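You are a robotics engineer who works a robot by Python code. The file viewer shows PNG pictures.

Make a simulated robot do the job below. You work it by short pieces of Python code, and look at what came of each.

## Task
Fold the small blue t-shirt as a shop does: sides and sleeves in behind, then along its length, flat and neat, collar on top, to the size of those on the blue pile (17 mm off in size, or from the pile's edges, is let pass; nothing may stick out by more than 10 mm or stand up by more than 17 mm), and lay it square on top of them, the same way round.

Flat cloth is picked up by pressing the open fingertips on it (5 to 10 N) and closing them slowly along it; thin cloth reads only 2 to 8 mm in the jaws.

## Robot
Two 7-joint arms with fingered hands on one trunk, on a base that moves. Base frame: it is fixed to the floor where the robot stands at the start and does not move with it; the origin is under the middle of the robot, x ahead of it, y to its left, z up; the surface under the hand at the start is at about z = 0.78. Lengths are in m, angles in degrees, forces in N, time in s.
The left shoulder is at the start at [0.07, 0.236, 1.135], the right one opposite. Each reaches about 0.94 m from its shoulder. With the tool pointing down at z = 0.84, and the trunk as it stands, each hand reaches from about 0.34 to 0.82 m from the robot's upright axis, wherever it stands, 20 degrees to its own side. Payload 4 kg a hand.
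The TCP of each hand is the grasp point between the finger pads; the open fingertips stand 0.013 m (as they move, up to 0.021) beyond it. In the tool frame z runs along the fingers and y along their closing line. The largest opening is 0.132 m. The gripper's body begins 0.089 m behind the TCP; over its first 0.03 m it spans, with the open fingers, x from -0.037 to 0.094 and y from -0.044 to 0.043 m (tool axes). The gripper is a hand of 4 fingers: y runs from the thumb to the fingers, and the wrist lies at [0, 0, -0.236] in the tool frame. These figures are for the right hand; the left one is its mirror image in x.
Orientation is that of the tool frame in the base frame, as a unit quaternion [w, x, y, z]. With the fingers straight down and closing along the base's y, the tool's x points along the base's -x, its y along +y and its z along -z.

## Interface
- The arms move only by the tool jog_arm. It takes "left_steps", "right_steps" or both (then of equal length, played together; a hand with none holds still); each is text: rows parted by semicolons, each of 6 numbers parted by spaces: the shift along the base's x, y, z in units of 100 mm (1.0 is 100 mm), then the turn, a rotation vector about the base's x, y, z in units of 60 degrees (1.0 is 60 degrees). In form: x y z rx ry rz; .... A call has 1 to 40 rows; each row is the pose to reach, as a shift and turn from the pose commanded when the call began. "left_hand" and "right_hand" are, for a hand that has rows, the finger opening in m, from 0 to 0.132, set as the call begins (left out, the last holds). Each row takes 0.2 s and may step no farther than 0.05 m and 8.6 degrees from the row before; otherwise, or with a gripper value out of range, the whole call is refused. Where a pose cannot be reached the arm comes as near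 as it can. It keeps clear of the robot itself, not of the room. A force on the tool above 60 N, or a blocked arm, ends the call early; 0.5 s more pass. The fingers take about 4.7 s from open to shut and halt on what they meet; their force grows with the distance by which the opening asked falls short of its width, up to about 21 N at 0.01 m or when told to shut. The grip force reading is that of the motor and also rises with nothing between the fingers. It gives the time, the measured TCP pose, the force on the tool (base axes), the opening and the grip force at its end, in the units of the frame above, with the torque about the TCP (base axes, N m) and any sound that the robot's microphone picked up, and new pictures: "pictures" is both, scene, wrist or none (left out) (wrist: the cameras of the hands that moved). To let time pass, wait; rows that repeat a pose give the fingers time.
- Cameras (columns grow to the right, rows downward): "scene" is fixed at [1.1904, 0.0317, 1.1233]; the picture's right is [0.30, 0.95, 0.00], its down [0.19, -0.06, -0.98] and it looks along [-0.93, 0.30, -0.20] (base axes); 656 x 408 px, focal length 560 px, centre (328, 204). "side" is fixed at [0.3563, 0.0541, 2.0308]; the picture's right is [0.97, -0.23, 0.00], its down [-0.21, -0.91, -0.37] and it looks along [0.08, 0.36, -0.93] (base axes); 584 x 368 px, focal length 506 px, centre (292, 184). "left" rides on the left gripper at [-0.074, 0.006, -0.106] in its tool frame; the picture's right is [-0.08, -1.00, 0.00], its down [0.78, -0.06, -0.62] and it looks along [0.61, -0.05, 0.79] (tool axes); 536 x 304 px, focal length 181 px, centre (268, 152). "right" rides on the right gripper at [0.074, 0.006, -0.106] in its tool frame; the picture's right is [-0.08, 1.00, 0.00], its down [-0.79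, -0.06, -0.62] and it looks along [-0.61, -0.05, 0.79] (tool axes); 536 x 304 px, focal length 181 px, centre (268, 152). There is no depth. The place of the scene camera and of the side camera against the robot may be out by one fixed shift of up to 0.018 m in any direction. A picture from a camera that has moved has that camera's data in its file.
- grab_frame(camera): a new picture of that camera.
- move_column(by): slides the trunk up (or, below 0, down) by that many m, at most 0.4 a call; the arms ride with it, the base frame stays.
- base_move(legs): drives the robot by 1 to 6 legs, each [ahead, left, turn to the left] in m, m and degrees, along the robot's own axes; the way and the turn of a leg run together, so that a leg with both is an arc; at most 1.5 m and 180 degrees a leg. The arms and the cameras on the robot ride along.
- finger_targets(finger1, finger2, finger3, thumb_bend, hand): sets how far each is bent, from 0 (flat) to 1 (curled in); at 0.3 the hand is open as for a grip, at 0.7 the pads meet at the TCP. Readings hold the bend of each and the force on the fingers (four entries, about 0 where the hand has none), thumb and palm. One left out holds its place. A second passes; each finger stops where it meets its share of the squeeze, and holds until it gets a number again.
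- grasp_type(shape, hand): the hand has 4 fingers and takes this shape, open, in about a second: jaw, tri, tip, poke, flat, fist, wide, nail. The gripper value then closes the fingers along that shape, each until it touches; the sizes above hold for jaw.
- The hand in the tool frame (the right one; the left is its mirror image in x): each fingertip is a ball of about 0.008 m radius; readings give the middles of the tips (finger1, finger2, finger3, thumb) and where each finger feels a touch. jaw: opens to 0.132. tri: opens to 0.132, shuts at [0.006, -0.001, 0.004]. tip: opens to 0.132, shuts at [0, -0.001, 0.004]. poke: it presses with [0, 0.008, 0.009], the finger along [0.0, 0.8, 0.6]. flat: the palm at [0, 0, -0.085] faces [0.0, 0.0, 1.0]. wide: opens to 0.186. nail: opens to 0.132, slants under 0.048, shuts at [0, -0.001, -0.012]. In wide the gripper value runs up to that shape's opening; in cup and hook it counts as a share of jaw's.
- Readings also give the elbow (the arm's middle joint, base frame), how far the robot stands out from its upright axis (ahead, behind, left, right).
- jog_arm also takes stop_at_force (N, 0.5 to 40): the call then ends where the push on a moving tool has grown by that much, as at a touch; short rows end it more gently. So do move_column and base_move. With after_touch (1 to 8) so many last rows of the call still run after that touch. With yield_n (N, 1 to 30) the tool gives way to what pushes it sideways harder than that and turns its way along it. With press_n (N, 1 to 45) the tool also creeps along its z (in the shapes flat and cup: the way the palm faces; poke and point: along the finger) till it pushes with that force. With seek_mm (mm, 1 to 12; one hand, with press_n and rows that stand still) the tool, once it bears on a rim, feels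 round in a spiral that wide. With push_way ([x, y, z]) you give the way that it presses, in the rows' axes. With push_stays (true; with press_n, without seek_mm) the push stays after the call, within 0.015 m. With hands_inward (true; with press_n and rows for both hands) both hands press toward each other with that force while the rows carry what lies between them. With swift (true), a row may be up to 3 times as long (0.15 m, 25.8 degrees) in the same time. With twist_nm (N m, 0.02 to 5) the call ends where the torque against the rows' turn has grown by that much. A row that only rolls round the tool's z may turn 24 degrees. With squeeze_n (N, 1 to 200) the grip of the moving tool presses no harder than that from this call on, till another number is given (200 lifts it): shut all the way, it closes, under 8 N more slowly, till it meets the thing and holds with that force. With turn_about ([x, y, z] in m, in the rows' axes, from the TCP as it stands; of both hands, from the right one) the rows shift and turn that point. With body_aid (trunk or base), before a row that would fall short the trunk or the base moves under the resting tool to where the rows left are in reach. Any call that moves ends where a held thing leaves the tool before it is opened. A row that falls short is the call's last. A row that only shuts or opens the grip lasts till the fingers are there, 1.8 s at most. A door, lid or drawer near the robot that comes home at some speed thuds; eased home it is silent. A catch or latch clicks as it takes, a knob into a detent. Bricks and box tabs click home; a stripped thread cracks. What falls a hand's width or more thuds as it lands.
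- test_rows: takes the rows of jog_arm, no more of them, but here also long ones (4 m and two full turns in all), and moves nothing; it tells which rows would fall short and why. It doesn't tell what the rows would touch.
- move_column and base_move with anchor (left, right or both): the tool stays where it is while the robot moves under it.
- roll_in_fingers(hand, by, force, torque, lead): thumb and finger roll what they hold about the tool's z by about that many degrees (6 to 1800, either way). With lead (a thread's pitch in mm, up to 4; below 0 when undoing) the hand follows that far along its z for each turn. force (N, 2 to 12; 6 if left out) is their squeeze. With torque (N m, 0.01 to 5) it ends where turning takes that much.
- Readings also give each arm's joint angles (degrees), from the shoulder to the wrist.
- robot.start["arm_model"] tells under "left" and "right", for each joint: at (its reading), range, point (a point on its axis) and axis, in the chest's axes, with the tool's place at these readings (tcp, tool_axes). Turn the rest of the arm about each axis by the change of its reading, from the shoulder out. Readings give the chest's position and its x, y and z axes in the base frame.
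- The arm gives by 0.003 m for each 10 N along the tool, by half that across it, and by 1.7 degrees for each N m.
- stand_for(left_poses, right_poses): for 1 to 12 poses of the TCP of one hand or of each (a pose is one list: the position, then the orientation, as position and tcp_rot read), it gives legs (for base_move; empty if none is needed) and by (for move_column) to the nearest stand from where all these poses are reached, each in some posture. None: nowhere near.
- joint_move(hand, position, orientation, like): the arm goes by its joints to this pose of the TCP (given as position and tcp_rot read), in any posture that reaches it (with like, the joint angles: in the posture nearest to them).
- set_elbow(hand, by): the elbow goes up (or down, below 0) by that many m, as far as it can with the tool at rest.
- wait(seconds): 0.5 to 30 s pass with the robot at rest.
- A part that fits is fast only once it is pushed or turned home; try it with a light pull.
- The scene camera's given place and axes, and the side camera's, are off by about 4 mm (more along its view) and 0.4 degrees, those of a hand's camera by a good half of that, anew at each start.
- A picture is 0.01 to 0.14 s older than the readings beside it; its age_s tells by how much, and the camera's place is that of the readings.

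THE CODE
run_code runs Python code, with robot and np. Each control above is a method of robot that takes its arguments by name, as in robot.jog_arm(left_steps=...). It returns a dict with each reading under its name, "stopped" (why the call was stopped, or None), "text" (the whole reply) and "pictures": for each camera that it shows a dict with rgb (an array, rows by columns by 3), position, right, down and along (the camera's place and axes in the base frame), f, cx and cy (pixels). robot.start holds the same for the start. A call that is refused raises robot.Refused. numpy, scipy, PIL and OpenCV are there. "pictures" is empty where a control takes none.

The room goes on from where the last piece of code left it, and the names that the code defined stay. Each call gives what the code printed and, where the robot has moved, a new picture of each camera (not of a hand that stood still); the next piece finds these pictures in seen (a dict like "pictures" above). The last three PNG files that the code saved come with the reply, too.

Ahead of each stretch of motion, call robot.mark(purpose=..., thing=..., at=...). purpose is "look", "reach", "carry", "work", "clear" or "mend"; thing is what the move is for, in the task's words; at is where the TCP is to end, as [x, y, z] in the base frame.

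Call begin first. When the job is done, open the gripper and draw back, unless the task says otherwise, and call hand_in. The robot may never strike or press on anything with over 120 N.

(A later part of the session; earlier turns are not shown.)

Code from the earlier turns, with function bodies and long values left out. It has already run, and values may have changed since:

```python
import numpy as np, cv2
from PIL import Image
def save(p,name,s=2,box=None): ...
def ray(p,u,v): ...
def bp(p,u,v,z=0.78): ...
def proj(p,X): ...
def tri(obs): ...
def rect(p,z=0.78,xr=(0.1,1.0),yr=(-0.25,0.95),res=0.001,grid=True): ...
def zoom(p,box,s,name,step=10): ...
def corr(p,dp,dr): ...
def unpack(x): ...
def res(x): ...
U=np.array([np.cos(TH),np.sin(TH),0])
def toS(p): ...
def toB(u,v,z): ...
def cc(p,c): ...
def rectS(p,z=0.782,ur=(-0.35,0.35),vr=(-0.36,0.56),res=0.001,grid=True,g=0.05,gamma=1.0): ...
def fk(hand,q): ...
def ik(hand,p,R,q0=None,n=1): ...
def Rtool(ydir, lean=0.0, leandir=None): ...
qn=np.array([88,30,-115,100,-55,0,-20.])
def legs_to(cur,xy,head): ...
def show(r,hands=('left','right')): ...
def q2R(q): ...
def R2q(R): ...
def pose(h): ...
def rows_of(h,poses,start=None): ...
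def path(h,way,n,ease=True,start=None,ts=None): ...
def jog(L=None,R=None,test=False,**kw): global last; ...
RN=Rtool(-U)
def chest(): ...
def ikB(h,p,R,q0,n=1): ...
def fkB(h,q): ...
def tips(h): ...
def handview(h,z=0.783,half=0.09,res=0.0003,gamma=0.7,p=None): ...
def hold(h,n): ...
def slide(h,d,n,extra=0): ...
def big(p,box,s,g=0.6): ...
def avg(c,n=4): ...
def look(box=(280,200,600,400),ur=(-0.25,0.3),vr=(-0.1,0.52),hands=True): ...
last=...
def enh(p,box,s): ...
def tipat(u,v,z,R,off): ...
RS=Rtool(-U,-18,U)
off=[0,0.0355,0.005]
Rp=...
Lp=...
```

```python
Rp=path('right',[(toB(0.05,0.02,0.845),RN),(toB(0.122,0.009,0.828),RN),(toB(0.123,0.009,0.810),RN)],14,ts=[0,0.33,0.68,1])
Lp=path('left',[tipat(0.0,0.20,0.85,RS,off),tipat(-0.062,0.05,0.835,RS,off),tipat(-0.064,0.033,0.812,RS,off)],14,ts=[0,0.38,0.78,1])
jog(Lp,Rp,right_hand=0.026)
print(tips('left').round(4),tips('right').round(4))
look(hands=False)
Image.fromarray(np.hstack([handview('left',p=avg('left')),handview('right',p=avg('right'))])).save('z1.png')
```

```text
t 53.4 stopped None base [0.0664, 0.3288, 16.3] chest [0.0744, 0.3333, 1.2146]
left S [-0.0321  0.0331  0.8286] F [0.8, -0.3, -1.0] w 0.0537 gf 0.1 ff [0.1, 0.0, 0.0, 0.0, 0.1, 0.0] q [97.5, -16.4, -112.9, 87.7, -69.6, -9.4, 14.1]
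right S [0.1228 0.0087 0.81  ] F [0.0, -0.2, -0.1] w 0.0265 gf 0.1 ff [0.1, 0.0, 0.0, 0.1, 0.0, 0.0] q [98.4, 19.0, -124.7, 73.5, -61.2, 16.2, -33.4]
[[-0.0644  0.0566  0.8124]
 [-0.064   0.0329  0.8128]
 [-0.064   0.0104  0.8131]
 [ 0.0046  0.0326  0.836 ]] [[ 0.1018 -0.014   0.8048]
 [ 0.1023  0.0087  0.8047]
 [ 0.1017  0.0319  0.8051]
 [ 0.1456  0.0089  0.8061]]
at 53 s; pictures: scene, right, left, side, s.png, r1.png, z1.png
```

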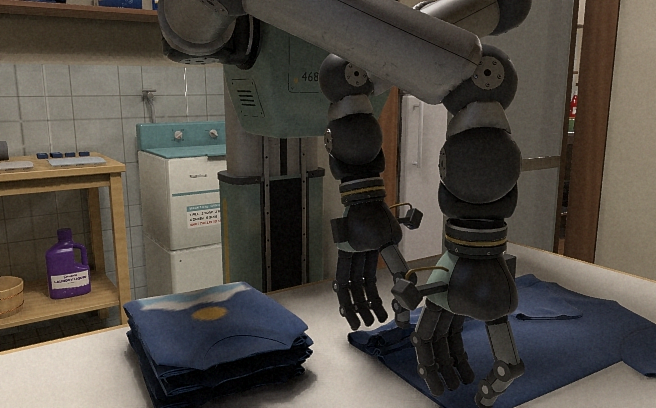

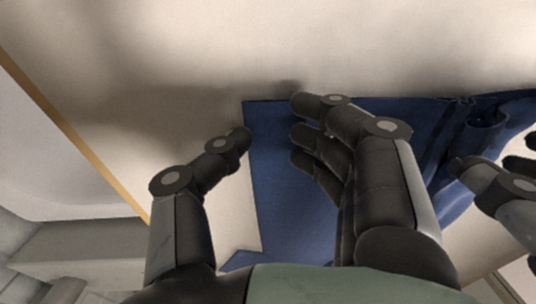

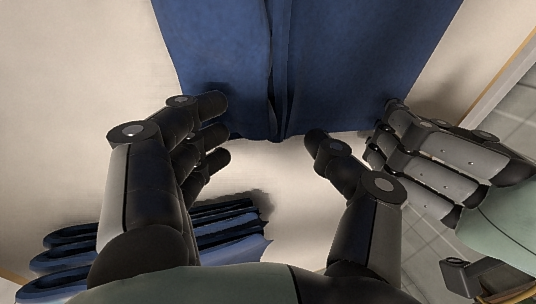

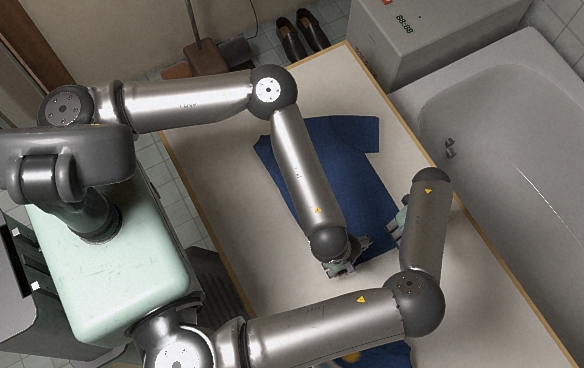

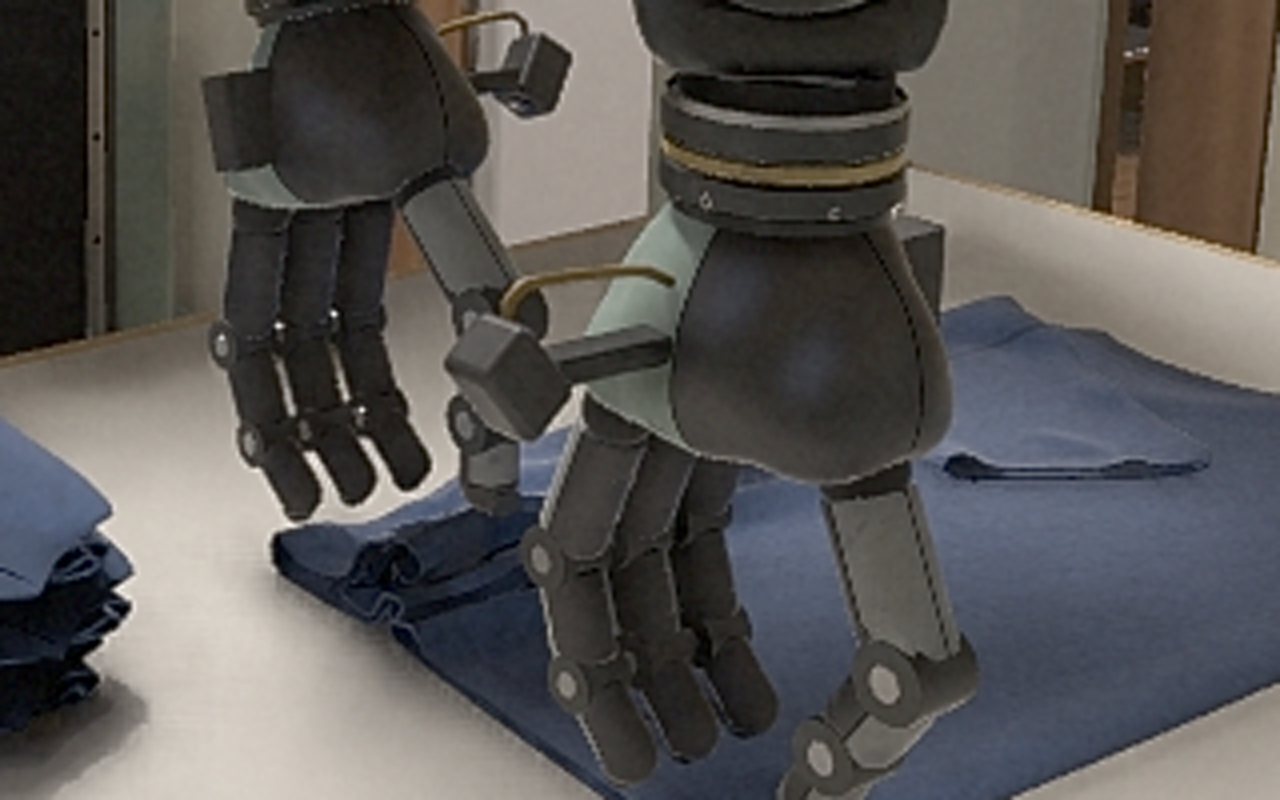

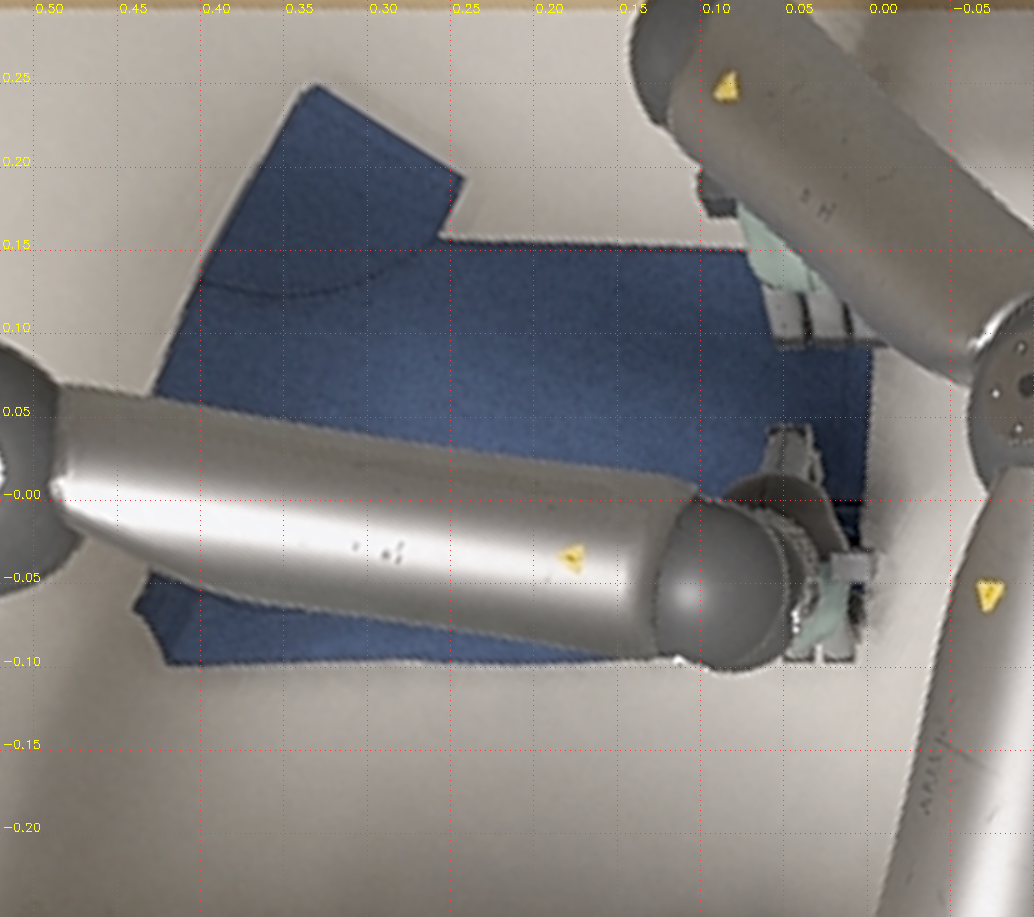

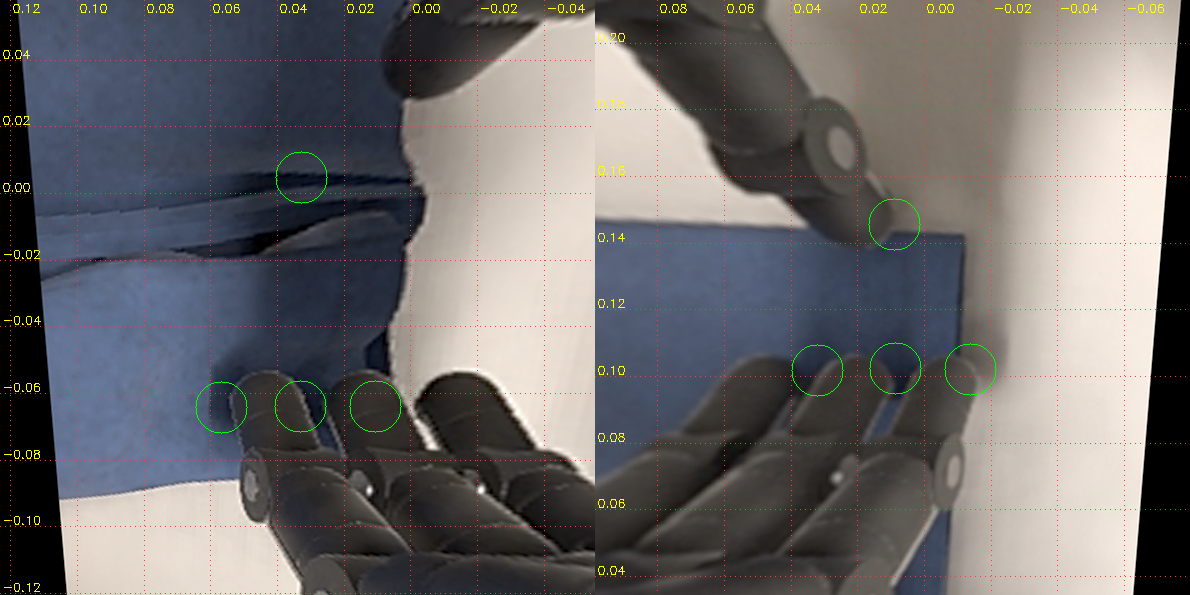

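```python
ims=[]
for h in('left','right'):
    p=avg(h); s_=8; box=(195,80,345,190)
    im=big(p,box,s_,0.55).copy(); pp,R=pose(h)
    for t in last[h+'_fingertips']:
        Xw=pp+R@np.array(t); uv=proj(p,Xw); d=(Xw-p['position'])@p['along']
        cv2.circle(im,(int((uv[0]-box[0])*s_),int((uv[1]-box[1])*s_)),int(0.008/d*p['f']*s_),(0,255,0),1)
    Image.fromarray(im).save('z_%s.png'%h)
```

```text
at 53 s; pictures: z_left.png, z_right.png
```

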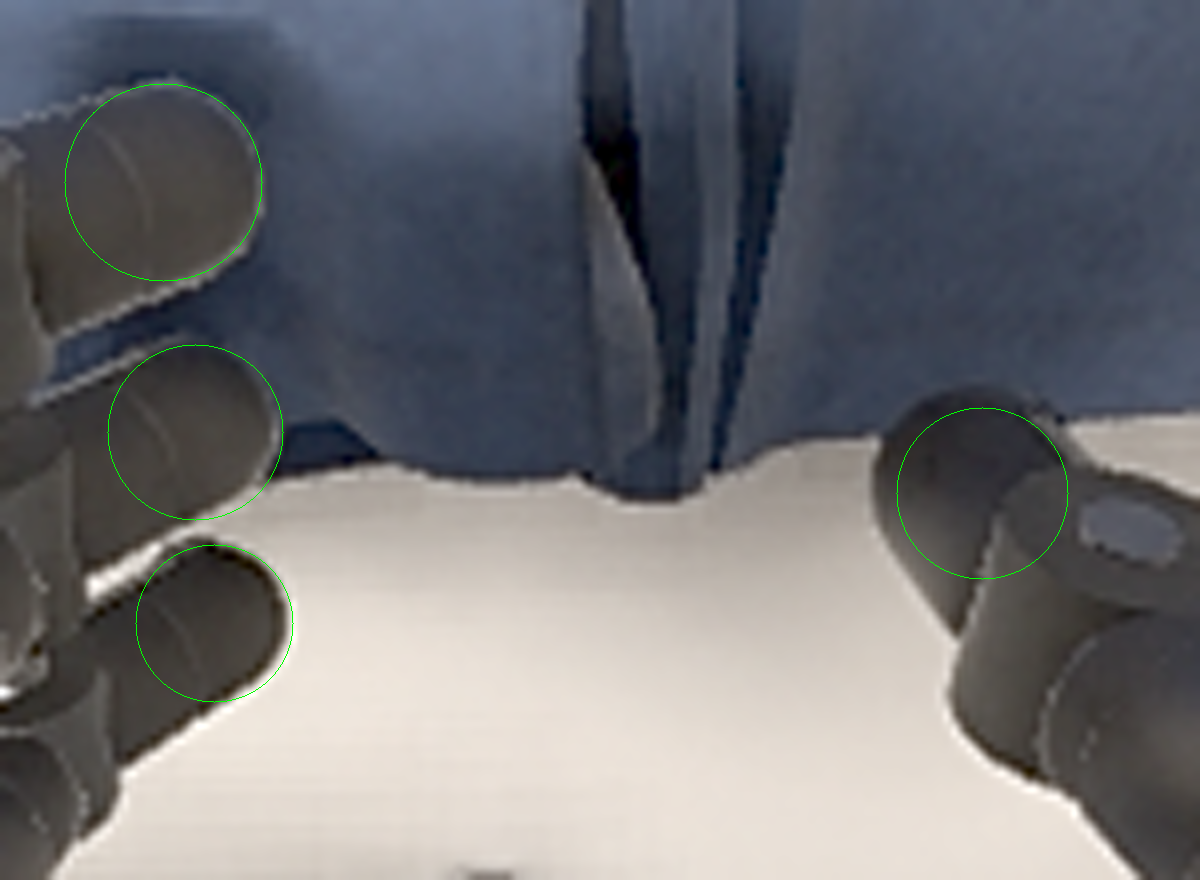

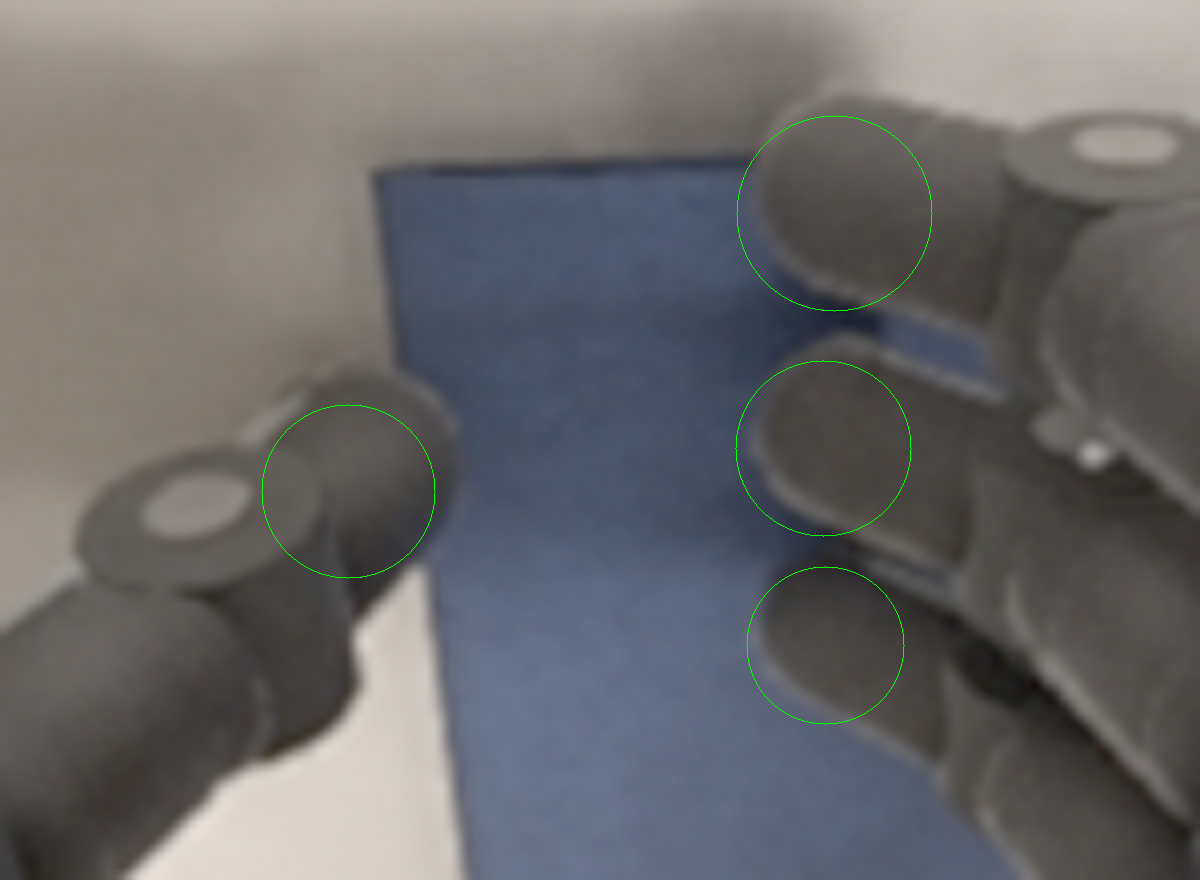

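```python
robot.mark(purpose='work',thing='pinch the far hem corner, hold the near one',at=toB(0.119,0.005,0.795).tolist())
Rp=path('right',[(toB(0.119,0.005,0.802),RN),(toB(0.119,0.005,0.7935),RN)],6,ease=False)
Lp=path('left',[tipat(-0.064,0.033,0.800,RS,off),tipat(-0.064,0.033,0.7895,RS,off)],6,ease=False)
jog(Lp,Rp,stop_at_force=5)
jog(hold('left',3),hold('right',3),press_n=6)
print(tips('left').round(4),tips('right').round(4))
jog(None,hold('right',8),press_n=7,right_hand=0.0,squeeze_n=7)
print(tips('right').round(4),last['right_fingertips'])
look()
```

```text
t 55.4 stopped stopped in row 6 (left hand): the force on the tool changed by as much as was asked; the commanded pose now lies on the row's line, as far along as the tool got base [0.0664, 0.3288, 16.3] chest [0.0742, 0.3332, 1.2145]
left S [-0.0321  0.0325  0.8081] F [0.1, 0.3, 1.9] w 0.0535 gf 0.0 ff [0.0, 0.0, 0.0, 0.0, 0.1, 0.0] q [95.2, -17.4, -114.9, 85.6, -68.5, -10.7, 13.3]
right S [0.1188 0.005  0.7964] F [-0.1, -0.1, 1.9] w 0.0265 gf 0.1 ff [0.0, 0.0, 0.1, 0.0, 0.1, 0.0] q [97.1, 20.0, -124.7, 74.1, -59.9, 14.8, -33.5]
t 56.5 stopped None base [0.0664, 0.3288, 16.3] chest [0.0734, 0.333, 1.2144]
left S [-0.0318  0.0323  0.8077] F [-0.1, 0.4, 4.9] w 0.0543 gf 0.1 ff [0.0, 0.0, 0.0, 0.0, 0.0, 0.0] q [95.1, -17.2, -115.0, 85.8, -68.1, -11.1, 13.2]
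right S [0.1191 0.0049 0.7965] F [-0.9, 0.1, 5.8] w 0.0257 gf 0.1 ff [0.0, 0.0, 0.1, 0.0, 0.1, 0.1] q [97.0, 19.9, -124.8, 73.7, -59.9, 15.1, -33.7]
[[-0.064   0.056   0.7914]
 [-0.0636  0.0323  0.7917]
 [-0.0637  0.0098  0.792 ]
 [ 0.0049  0.0318  0.8152]] [[ 0.0981 -0.0178  0.7911]
 [ 0.0985  0.0049  0.7911]
 [ 0.0979  0.0281  0.7918]
 [ 0.1418  0.0051  0.7927]]
t 59.9 stopped None base [0.0664, 0.3288, 16.3] chest [0.0734, 0.3332, 1.2144]
left S [-0.0317  0.0323  0.8079] F [-0.3, 0.1, 4.7] w 0.0543 gf 0.1 ff [0.1, 0.1, 0.1, 0.1, 0.2, 0.0] q [95.2, -17.2, -114.9, 85.8, -68.1, -11.0, 13.2]
right S [0.1201 0.0053 0.7965] F [0.5, 1.0, 6.7] w 0.0 gf 6.8 ff [0.1, 0.0, 0.0, 0.1, 0.0, 0.0] q [96.9, 19.9, -124.7, 73.7, -59.8, 14.8, -33.6]
[[ 0.1191 -0.0182  0.7933]
 [ 0.1101  0.0057  0.7914]
 [ 0.1186  0.0279  0.7925]
 [ 0.1281  0.0043  0.7917]] [[0.0236, 0.0009, 0.0031], [-0.0003, 0.01, 0.0051], [-0.0225, 0.0016, 0.0041], [0.001, -0.008, 0.0048]]
at 60 s; pictures: scene, right, left, side, s.png, r1.png, z1.png
```

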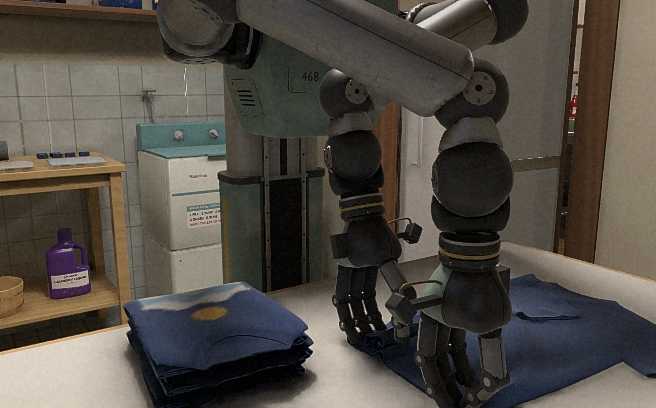

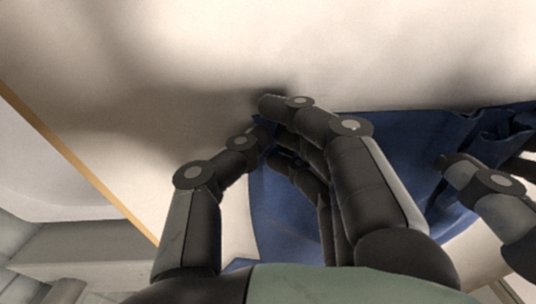

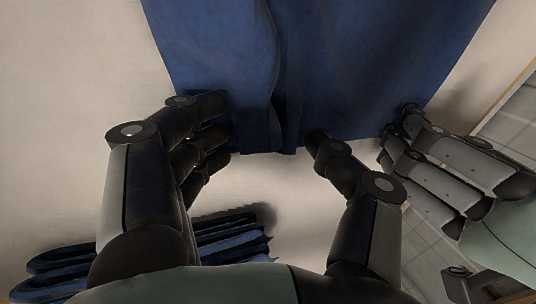

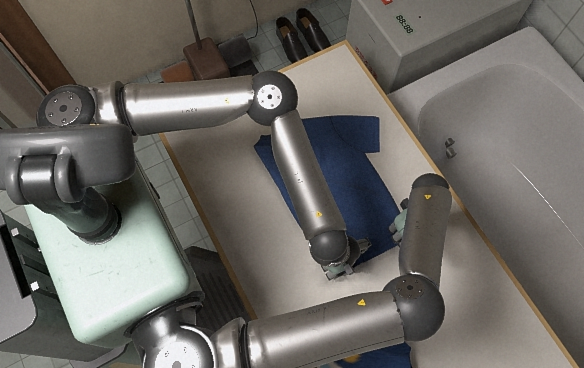

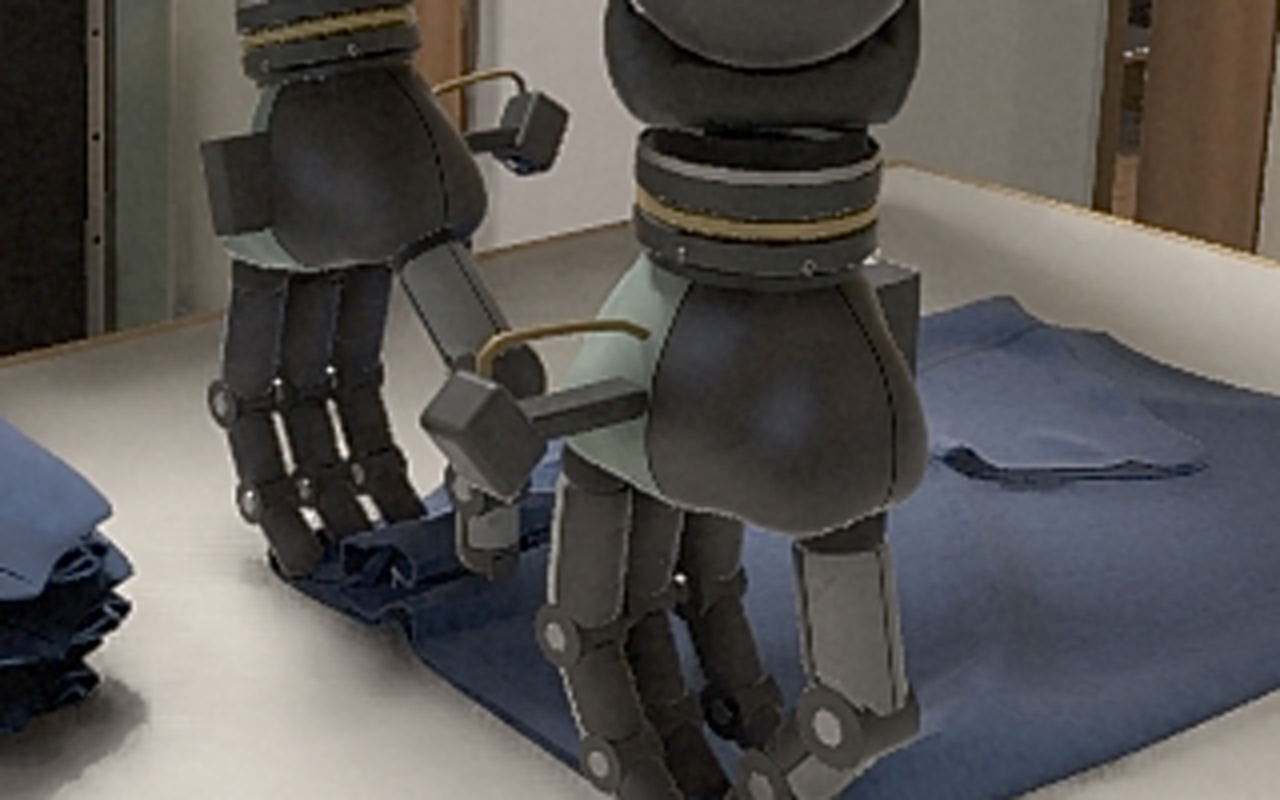

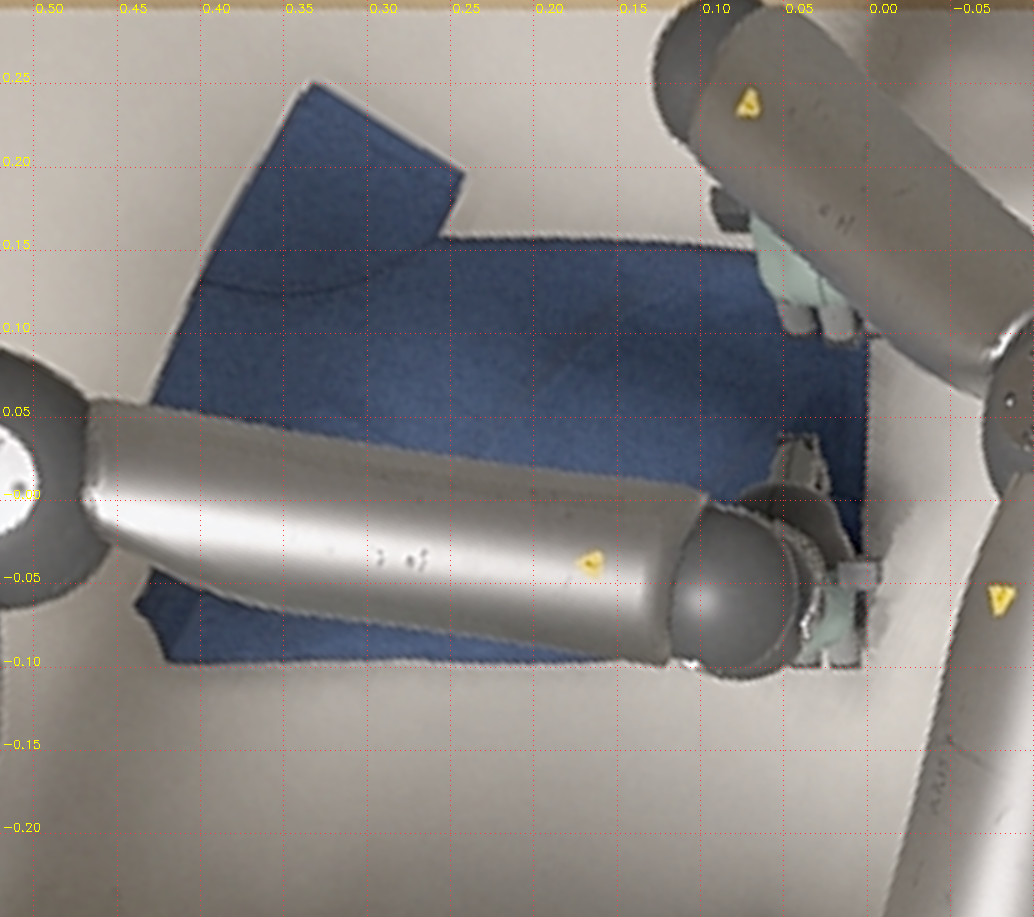

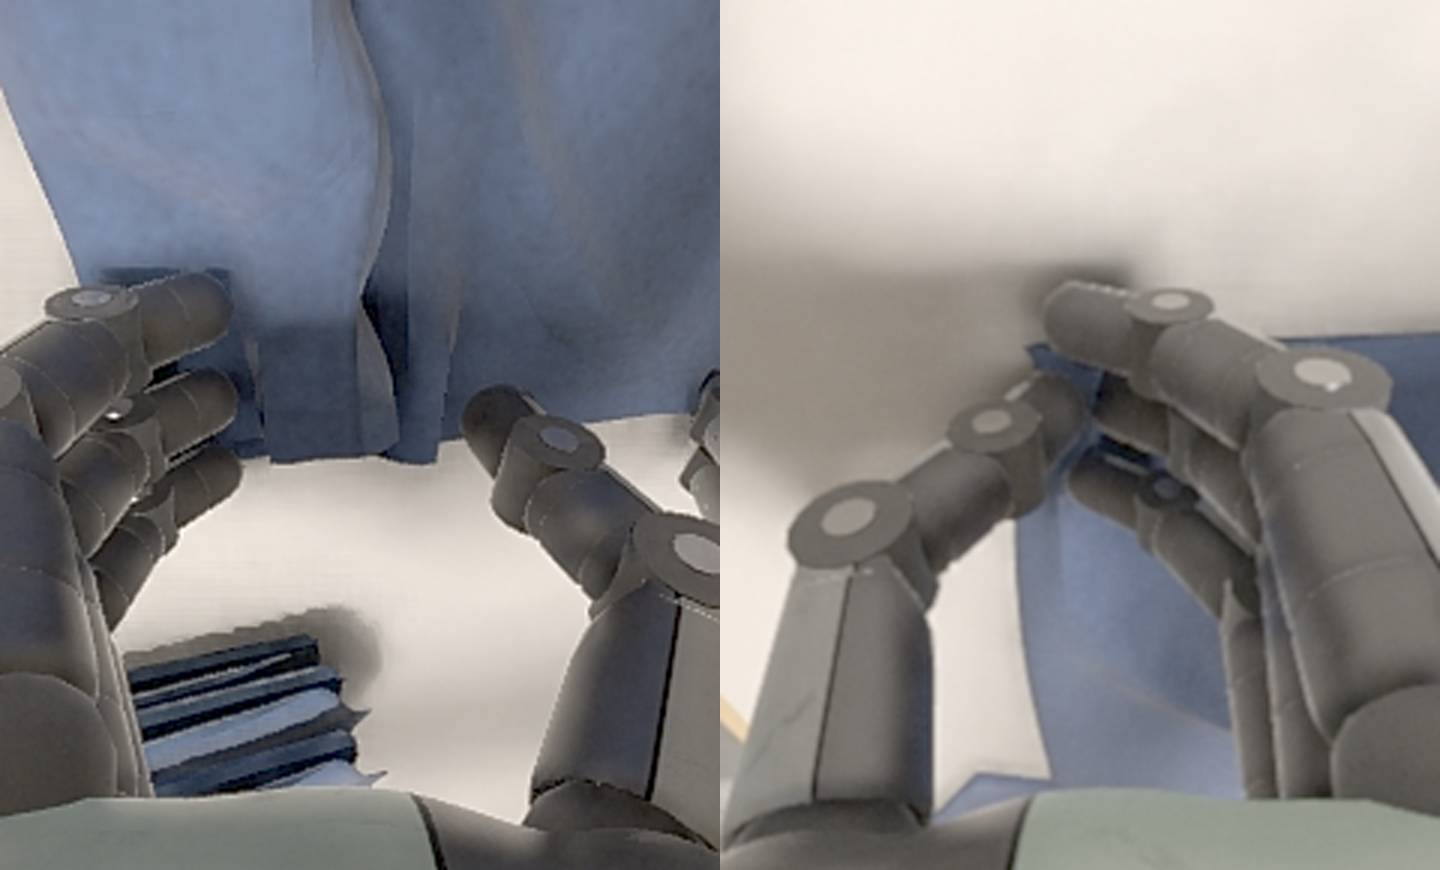

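```python
robot.mark(purpose='mend',thing='draw the hem taut',at=toB(-0.05,0.032,0.808).tolist())
jog(slide('left',-U*0.018,5,1),None,press_n=6)
print(tips('left').round(4),tips('right').round(4))
look()
```

```text
t 61.5 stopped None base [0.0664, 0.3288, 16.3] chest [0.0734, 0.3332, 1.2144]
left S [-0.0469  0.0321  0.8072] F [2.7, 1.2, 10.1] w 0.0529 gf 0.0 ff [0.0, 0.0, 0.1, 0.0, 0.1, 0.1] q [94.9, -17.6, -114.4, 88.0, -69.3, -12.2, 15.9]
right S [0.1201 0.0053 0.7965] F [0.5, 0.5, 6.4] w 0.0 gf 6.6 ff [0.0, 0.1, 0.0, 0.0, 0.1, 0.0] q [96.9, 19.9, -124.7, 73.7, -59.8, 14.8, -33.6]
[[-0.0778  0.0553  0.7921]
 [-0.0776  0.0327  0.7913]
 [-0.0787  0.0096  0.7913]
 [-0.0102  0.0316  0.8148]] [[ 0.1191 -0.0182  0.7933]
 [ 0.1101  0.0057  0.7914]
 [ 0.1186  0.0279  0.7925]
 [ 0.1281  0.0043  0.7917]]
at 62 s; pictures: scene, left, side, s.png, r1.png, z1.png
```

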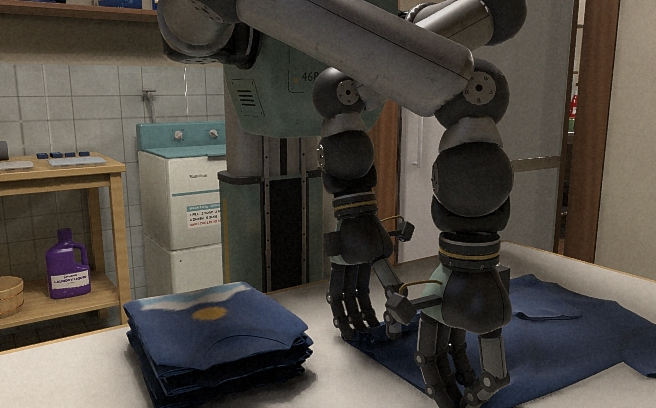

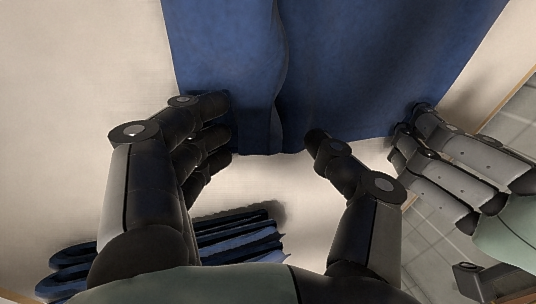

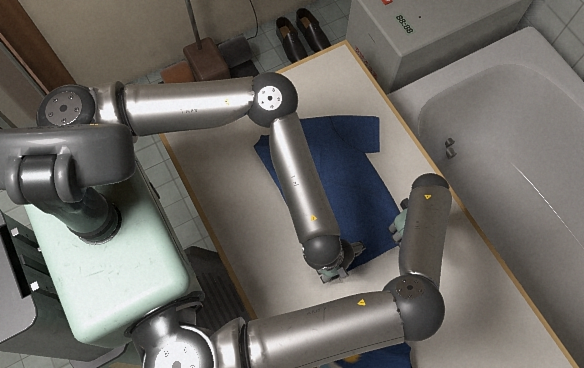

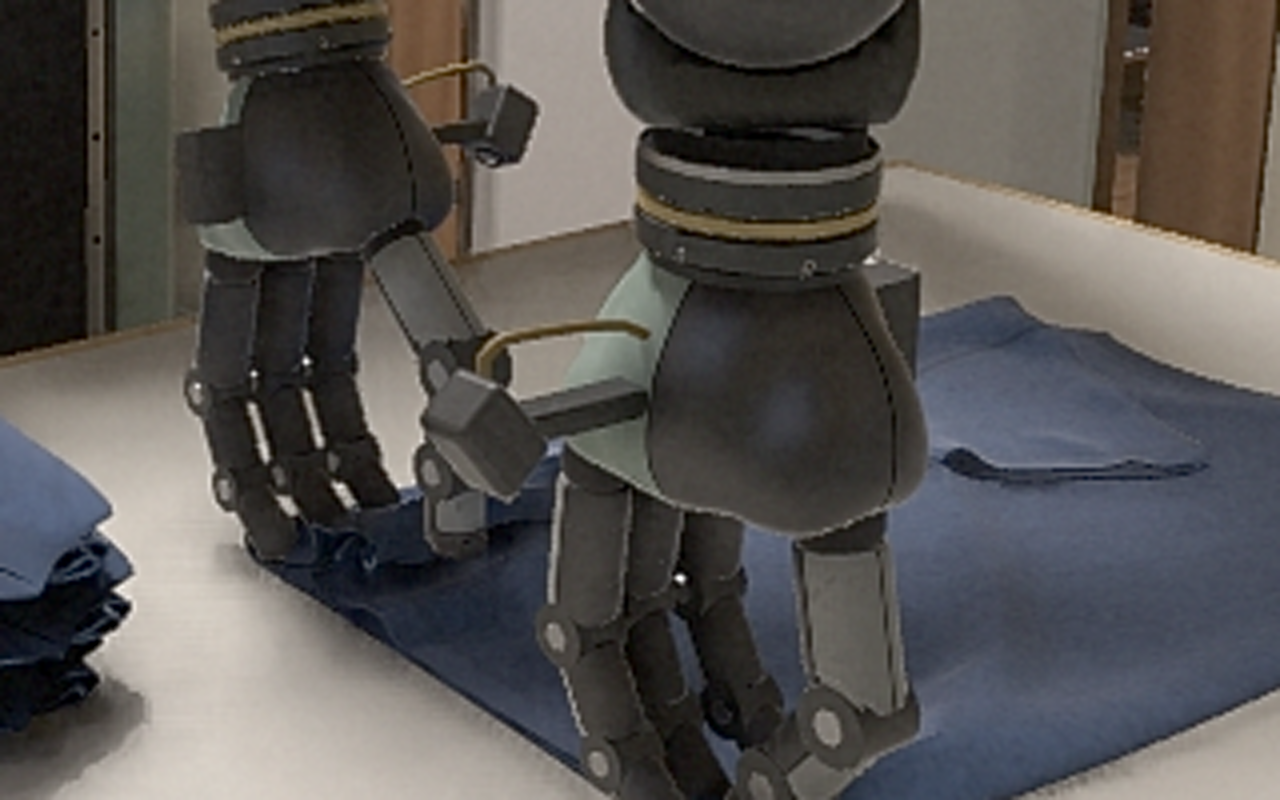

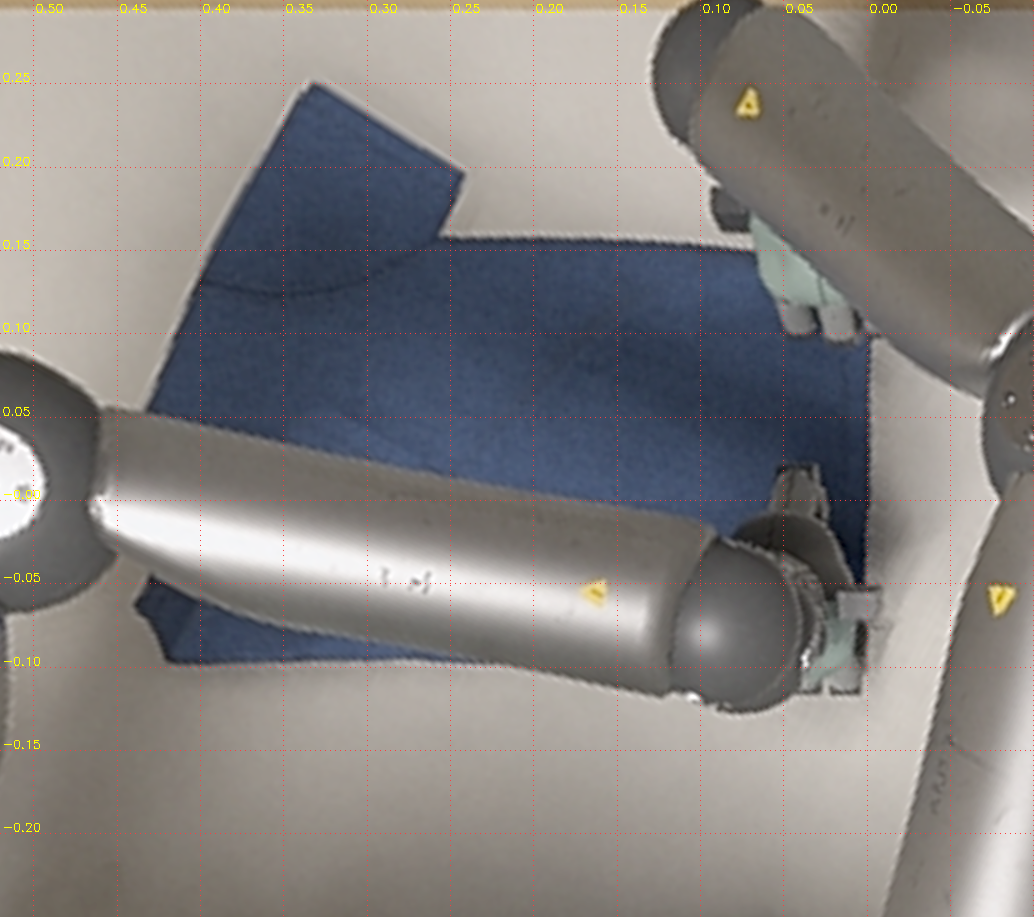

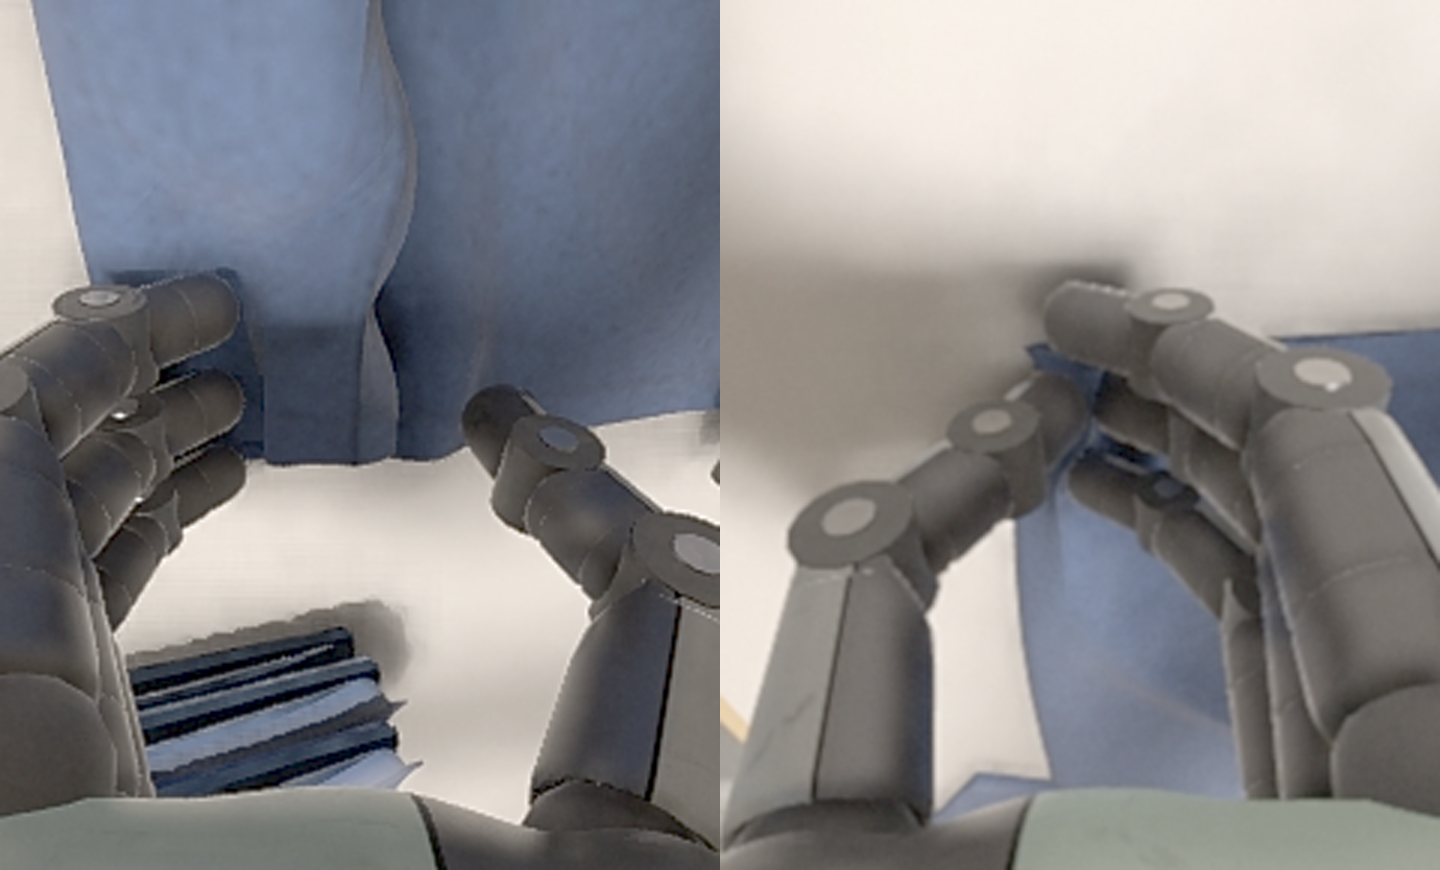

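```python
jog(slide('left',-U*0.006,2,1),None,press_n=6)
Lp=path('left',[(toB(-0.053,0.034,0.835),RS),(toB(0.06,0.20,0.87),Rtool(-U,-8,U)),(toB(0.215,0.327,0.835),RN),(toB(0.222,0.329,0.812),RN)],18,ts=[0,0.15,0.5,0.85,1])
jog(Lp+[(toB(0.222,0.329,0.793),RN)],None,test=True)
for zc in (1.215,1.135,1.08):
  for du in (0,0.02,0.04):
    c,A=chest(); c=c+U*du; c[2]=zc
    q,e,_=ik('left',A.T@(toB(0.222,0.329,0.794)-c),A.T@RN,q0=qn); print(zc,du,q.round(0),round(e,1))
```

```text
t 62.4 stopped None base [0.0664, 0.3288, 16.3] chest [0.0734, 0.3332, 1.2144]
left S [-0.0528  0.0324  0.8079] F [3.7, 0.9, 10.7] w 0.0543 gf 0.1 ff [0.1, 0.1, 0.0, 0.0, 0.1, 0.0] q [94.9, -17.7, -114.2, 89.0, -69.7, -12.5, 16.9]
right S [0.1201 0.0053 0.7965] F [0.2, 0.6, 6.5] w 0.0 gf 6.8 ff [0.0, 0.0, 0.0, 0.1, 0.1, 0.1] q [96.9, 19.9, -124.7, 73.7, -59.8, 14.8, -33.6]
left hand would fall short: row 17, 18, 19 (row 17: joint 3 at its end (1 is at the shoulder); short by 0.006 m and 0.0 degrees; another posture of the arm reaches the last pose; with body_aid the robot looks for a place from which the rows are in reach)
left fingertips at the last pose, as now bent (base frame): [[0.68, 0.686, 0.784], [0.685, 0.664, 0.784], [0.693, 0.642, 0.784], [0.756, 0.684, 0.785]]
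1.215 0 [  86.   -6. -145.   21.  -56.   46.  -46.] 5.1
1.215 0.02 [  89.   -2. -137.   31.  -60.   38.  -47.] 0.0
1.215 0.04 [  89.    5. -123.   41.  -66.   24.  -49.] 0.0
1.135 0 [  94.   -6. -145.   25.  -63.   51.  -49.] 0.3
1.135 0.02 [  97.    2. -131.   38.  -68.   36.  -49.] 0.0
1.135 0.04 [  98.    8. -123.   49.  -71.   27.  -47.] 0.0
1.08 0 [ 100.   -5. -145.   27.  -68.   53.  -51.] 0.5
1.08 0.02 [ 102.    2. -130.   39.  -73.   38.  -52.] 0.0
1.08 0.04 [ 106.    7. -128.   53.  -70.   34.  -44.] 0.0
at 62 s; pictures: scene, left, side
```

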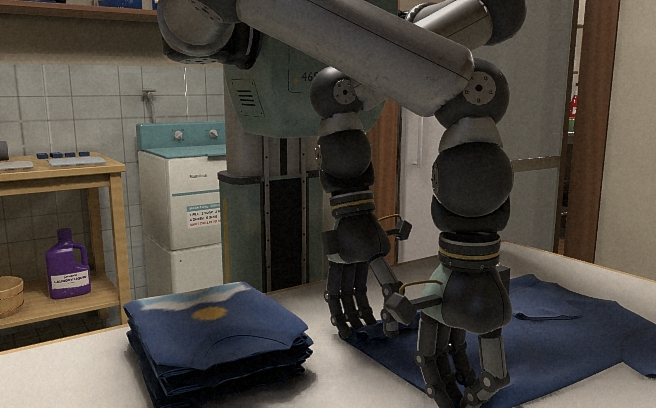

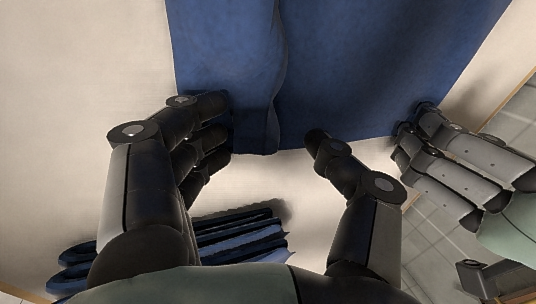

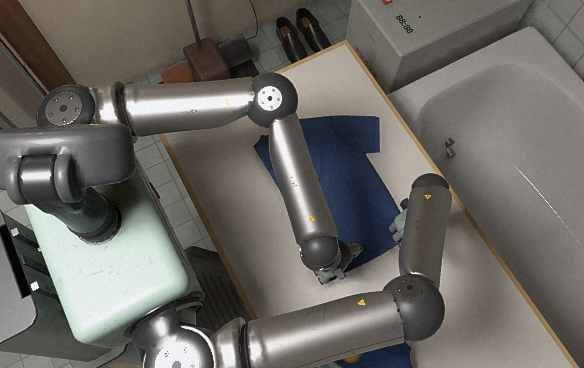

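```python
robot.mark(purpose='reach',thing='far sleeve of the small blue t-shirt',at=toB(0.222,0.329,0.795).tolist())
Lp=path('left',[(toB(-0.053,0.033,0.835),RS),(toB(0.05,0.19,0.865),Rtool(-U,-8,U)),(toB(0.180,0.325,0.835),RN),(toB(0.189,0.329,0.815),RN)],17,ts=[0,0.16,0.5,0.85,1])
Rp=path('right',[(toB(0.120,0.005,0.800),RN)],4)
Rp=Rp+[Rp[-1]]*13
jog(Lp,Rp,left_hand=0.026)
last=robot.base_move(legs=[[0.033,0,0]],anchor='right'); show(last)
print(tips('left').round(4),tips('right').round(4))
look(hands=False)
Image.fromarray(np.hstack([handview('left',p=avg('left')),big(avg('right'),(190,40,309,159),5,0.6)])).save('z1.png')
```

```text
Traceback (most recent call last):
  File "code37", line 6, in <module>
    jog(Lp,Rp,left_hand=0.026)
    ~~~^^^^^^^^^^^^^^^^^^^^^^^
  File "code11", line 29, in jog
    last=robot.jog_arm(**kw); show(last); return last
Refused: row 7 steps farther than a row can; nothing moved
at 62 s; pictures: scene, side
```

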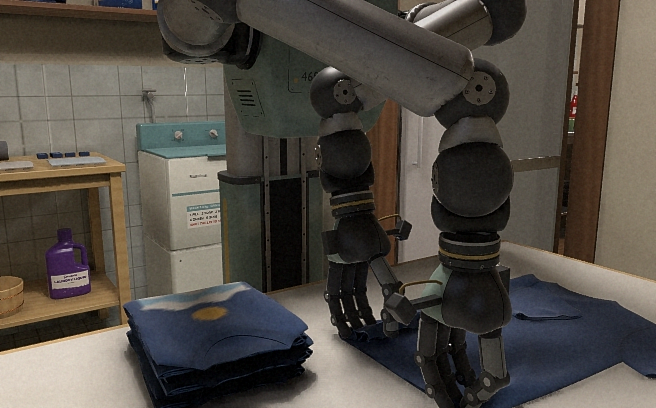

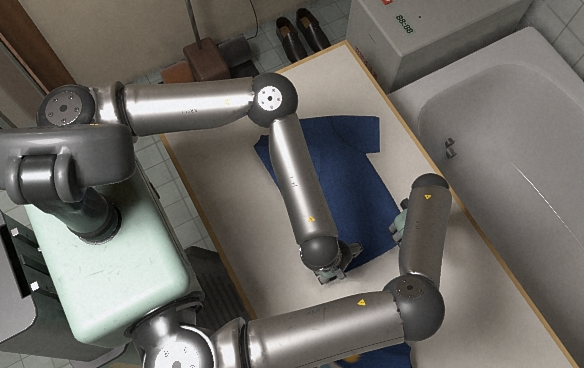

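```python
jog(path('left',[(toB(-0.053,0.034,0.838),RS)],3),path('right',[(toB(0.120,0.005,0.801),RN)],3))
Lp=path('left',[(toB(0.05,0.19,0.865),Rtool(-U,-8,U)),(toB(0.178,0.322,0.835),RN),(toB(0.189,0.329,0.815),RN)],15,ts=[0,0.42,0.85,1])
jog(Lp,None,left_hand=0.026)
last=robot.base_move(legs=[[0.033,0,0]],anchor='right'); show(last)
print(tips('left').round(4),tips('right').round(4))
look(hands=False)
Image.fromarray(np.hstack([handview('left',p=avg('left')),big(avg('right'),(190,40,309,159),5,0.6)])).save('z1.png')
```

```text
t 63.6 stopped None base [0.0664, 0.3289, 16.3] chest [0.0743, 0.3334, 1.2146]
left S [-0.0547  0.0345  0.8345] F [-0.1, 0.1, -0.2] w 0.0548 gf 0.1 ff [0.0, 0.0, 0.1, 0.1, 0.0, 0.0] q [97.6, -16.6, -111.3, 91.8, -72.2, -11.1, 18.3]
right S [0.119  0.0044 0.7975] F [-0.3, 0.6, 1.2] w 0.0 gf 7.4 ff [0.0, 0.0, 0.0, 0.0, 0.0, 0.0] q [97.2, 19.7, -124.9, 73.7, -60.2, 15.1, -34.0]
t 67.8 stopped None base [0.0664, 0.3288, 16.3] chest [0.0749, 0.334, 1.2146]
left S [0.1889 0.3291 0.8142] F [-1.2, 0.3, 0.9] w 0.0273 gf 0.1 ff [0.0, 0.0, 0.0, 0.0, 0.0, 0.0] q [93.4, 4.7, -128.2, 44.2, -63.8, 28.7, -45.4]
right S [0.1191 0.0049 0.7975] F [0.0, 0.0, 1.0] w 0.0 gf 6.7 ff [0.1, 0.0, 0.0, 0.1, 0.0, 0.0] q [97.2, 19.7, -124.9, 73.9, -60.2, 14.9, -33.9]
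t 69.1 stopped None base [0.1, 0.3394, 16.0] chest [0.1023, 0.3423, 1.2145]
left S [0.2194 0.3297 0.8143] F [-0.9, 0.4, 1.1] w 0.0273 gf 0.0 ff [0.0, 0.0, 0.1, 0.1, 0.0, 0.0] q [93.2, 4.2, -128.6, 43.3, -63.8, 29.3, -45.7]
right S [0.117  0.0049 0.7976] F [0.2, 0.2, 0.6] w 0.0 gf 7.1 ff [0.0, 0.1, 0.1, 0.1, 0.0, 0.0] q [97.9, 23.7, -123.6, 83.0, -60.6, 10.6, -30.1]
[[0.1987 0.3525 0.8097]
 [0.1987 0.3295 0.809 ]
 [0.1983 0.3068 0.8089]
 [0.241  0.3297 0.8113]] [[ 0.1162 -0.0187  0.7946]
 [ 0.1059  0.0047  0.7919]
 [ 0.1152  0.0273  0.7934]
 [ 0.124   0.0055  0.794 ]]
at 69 s; pictures: scene, left, side, s.png, r1.png, z1.png
```

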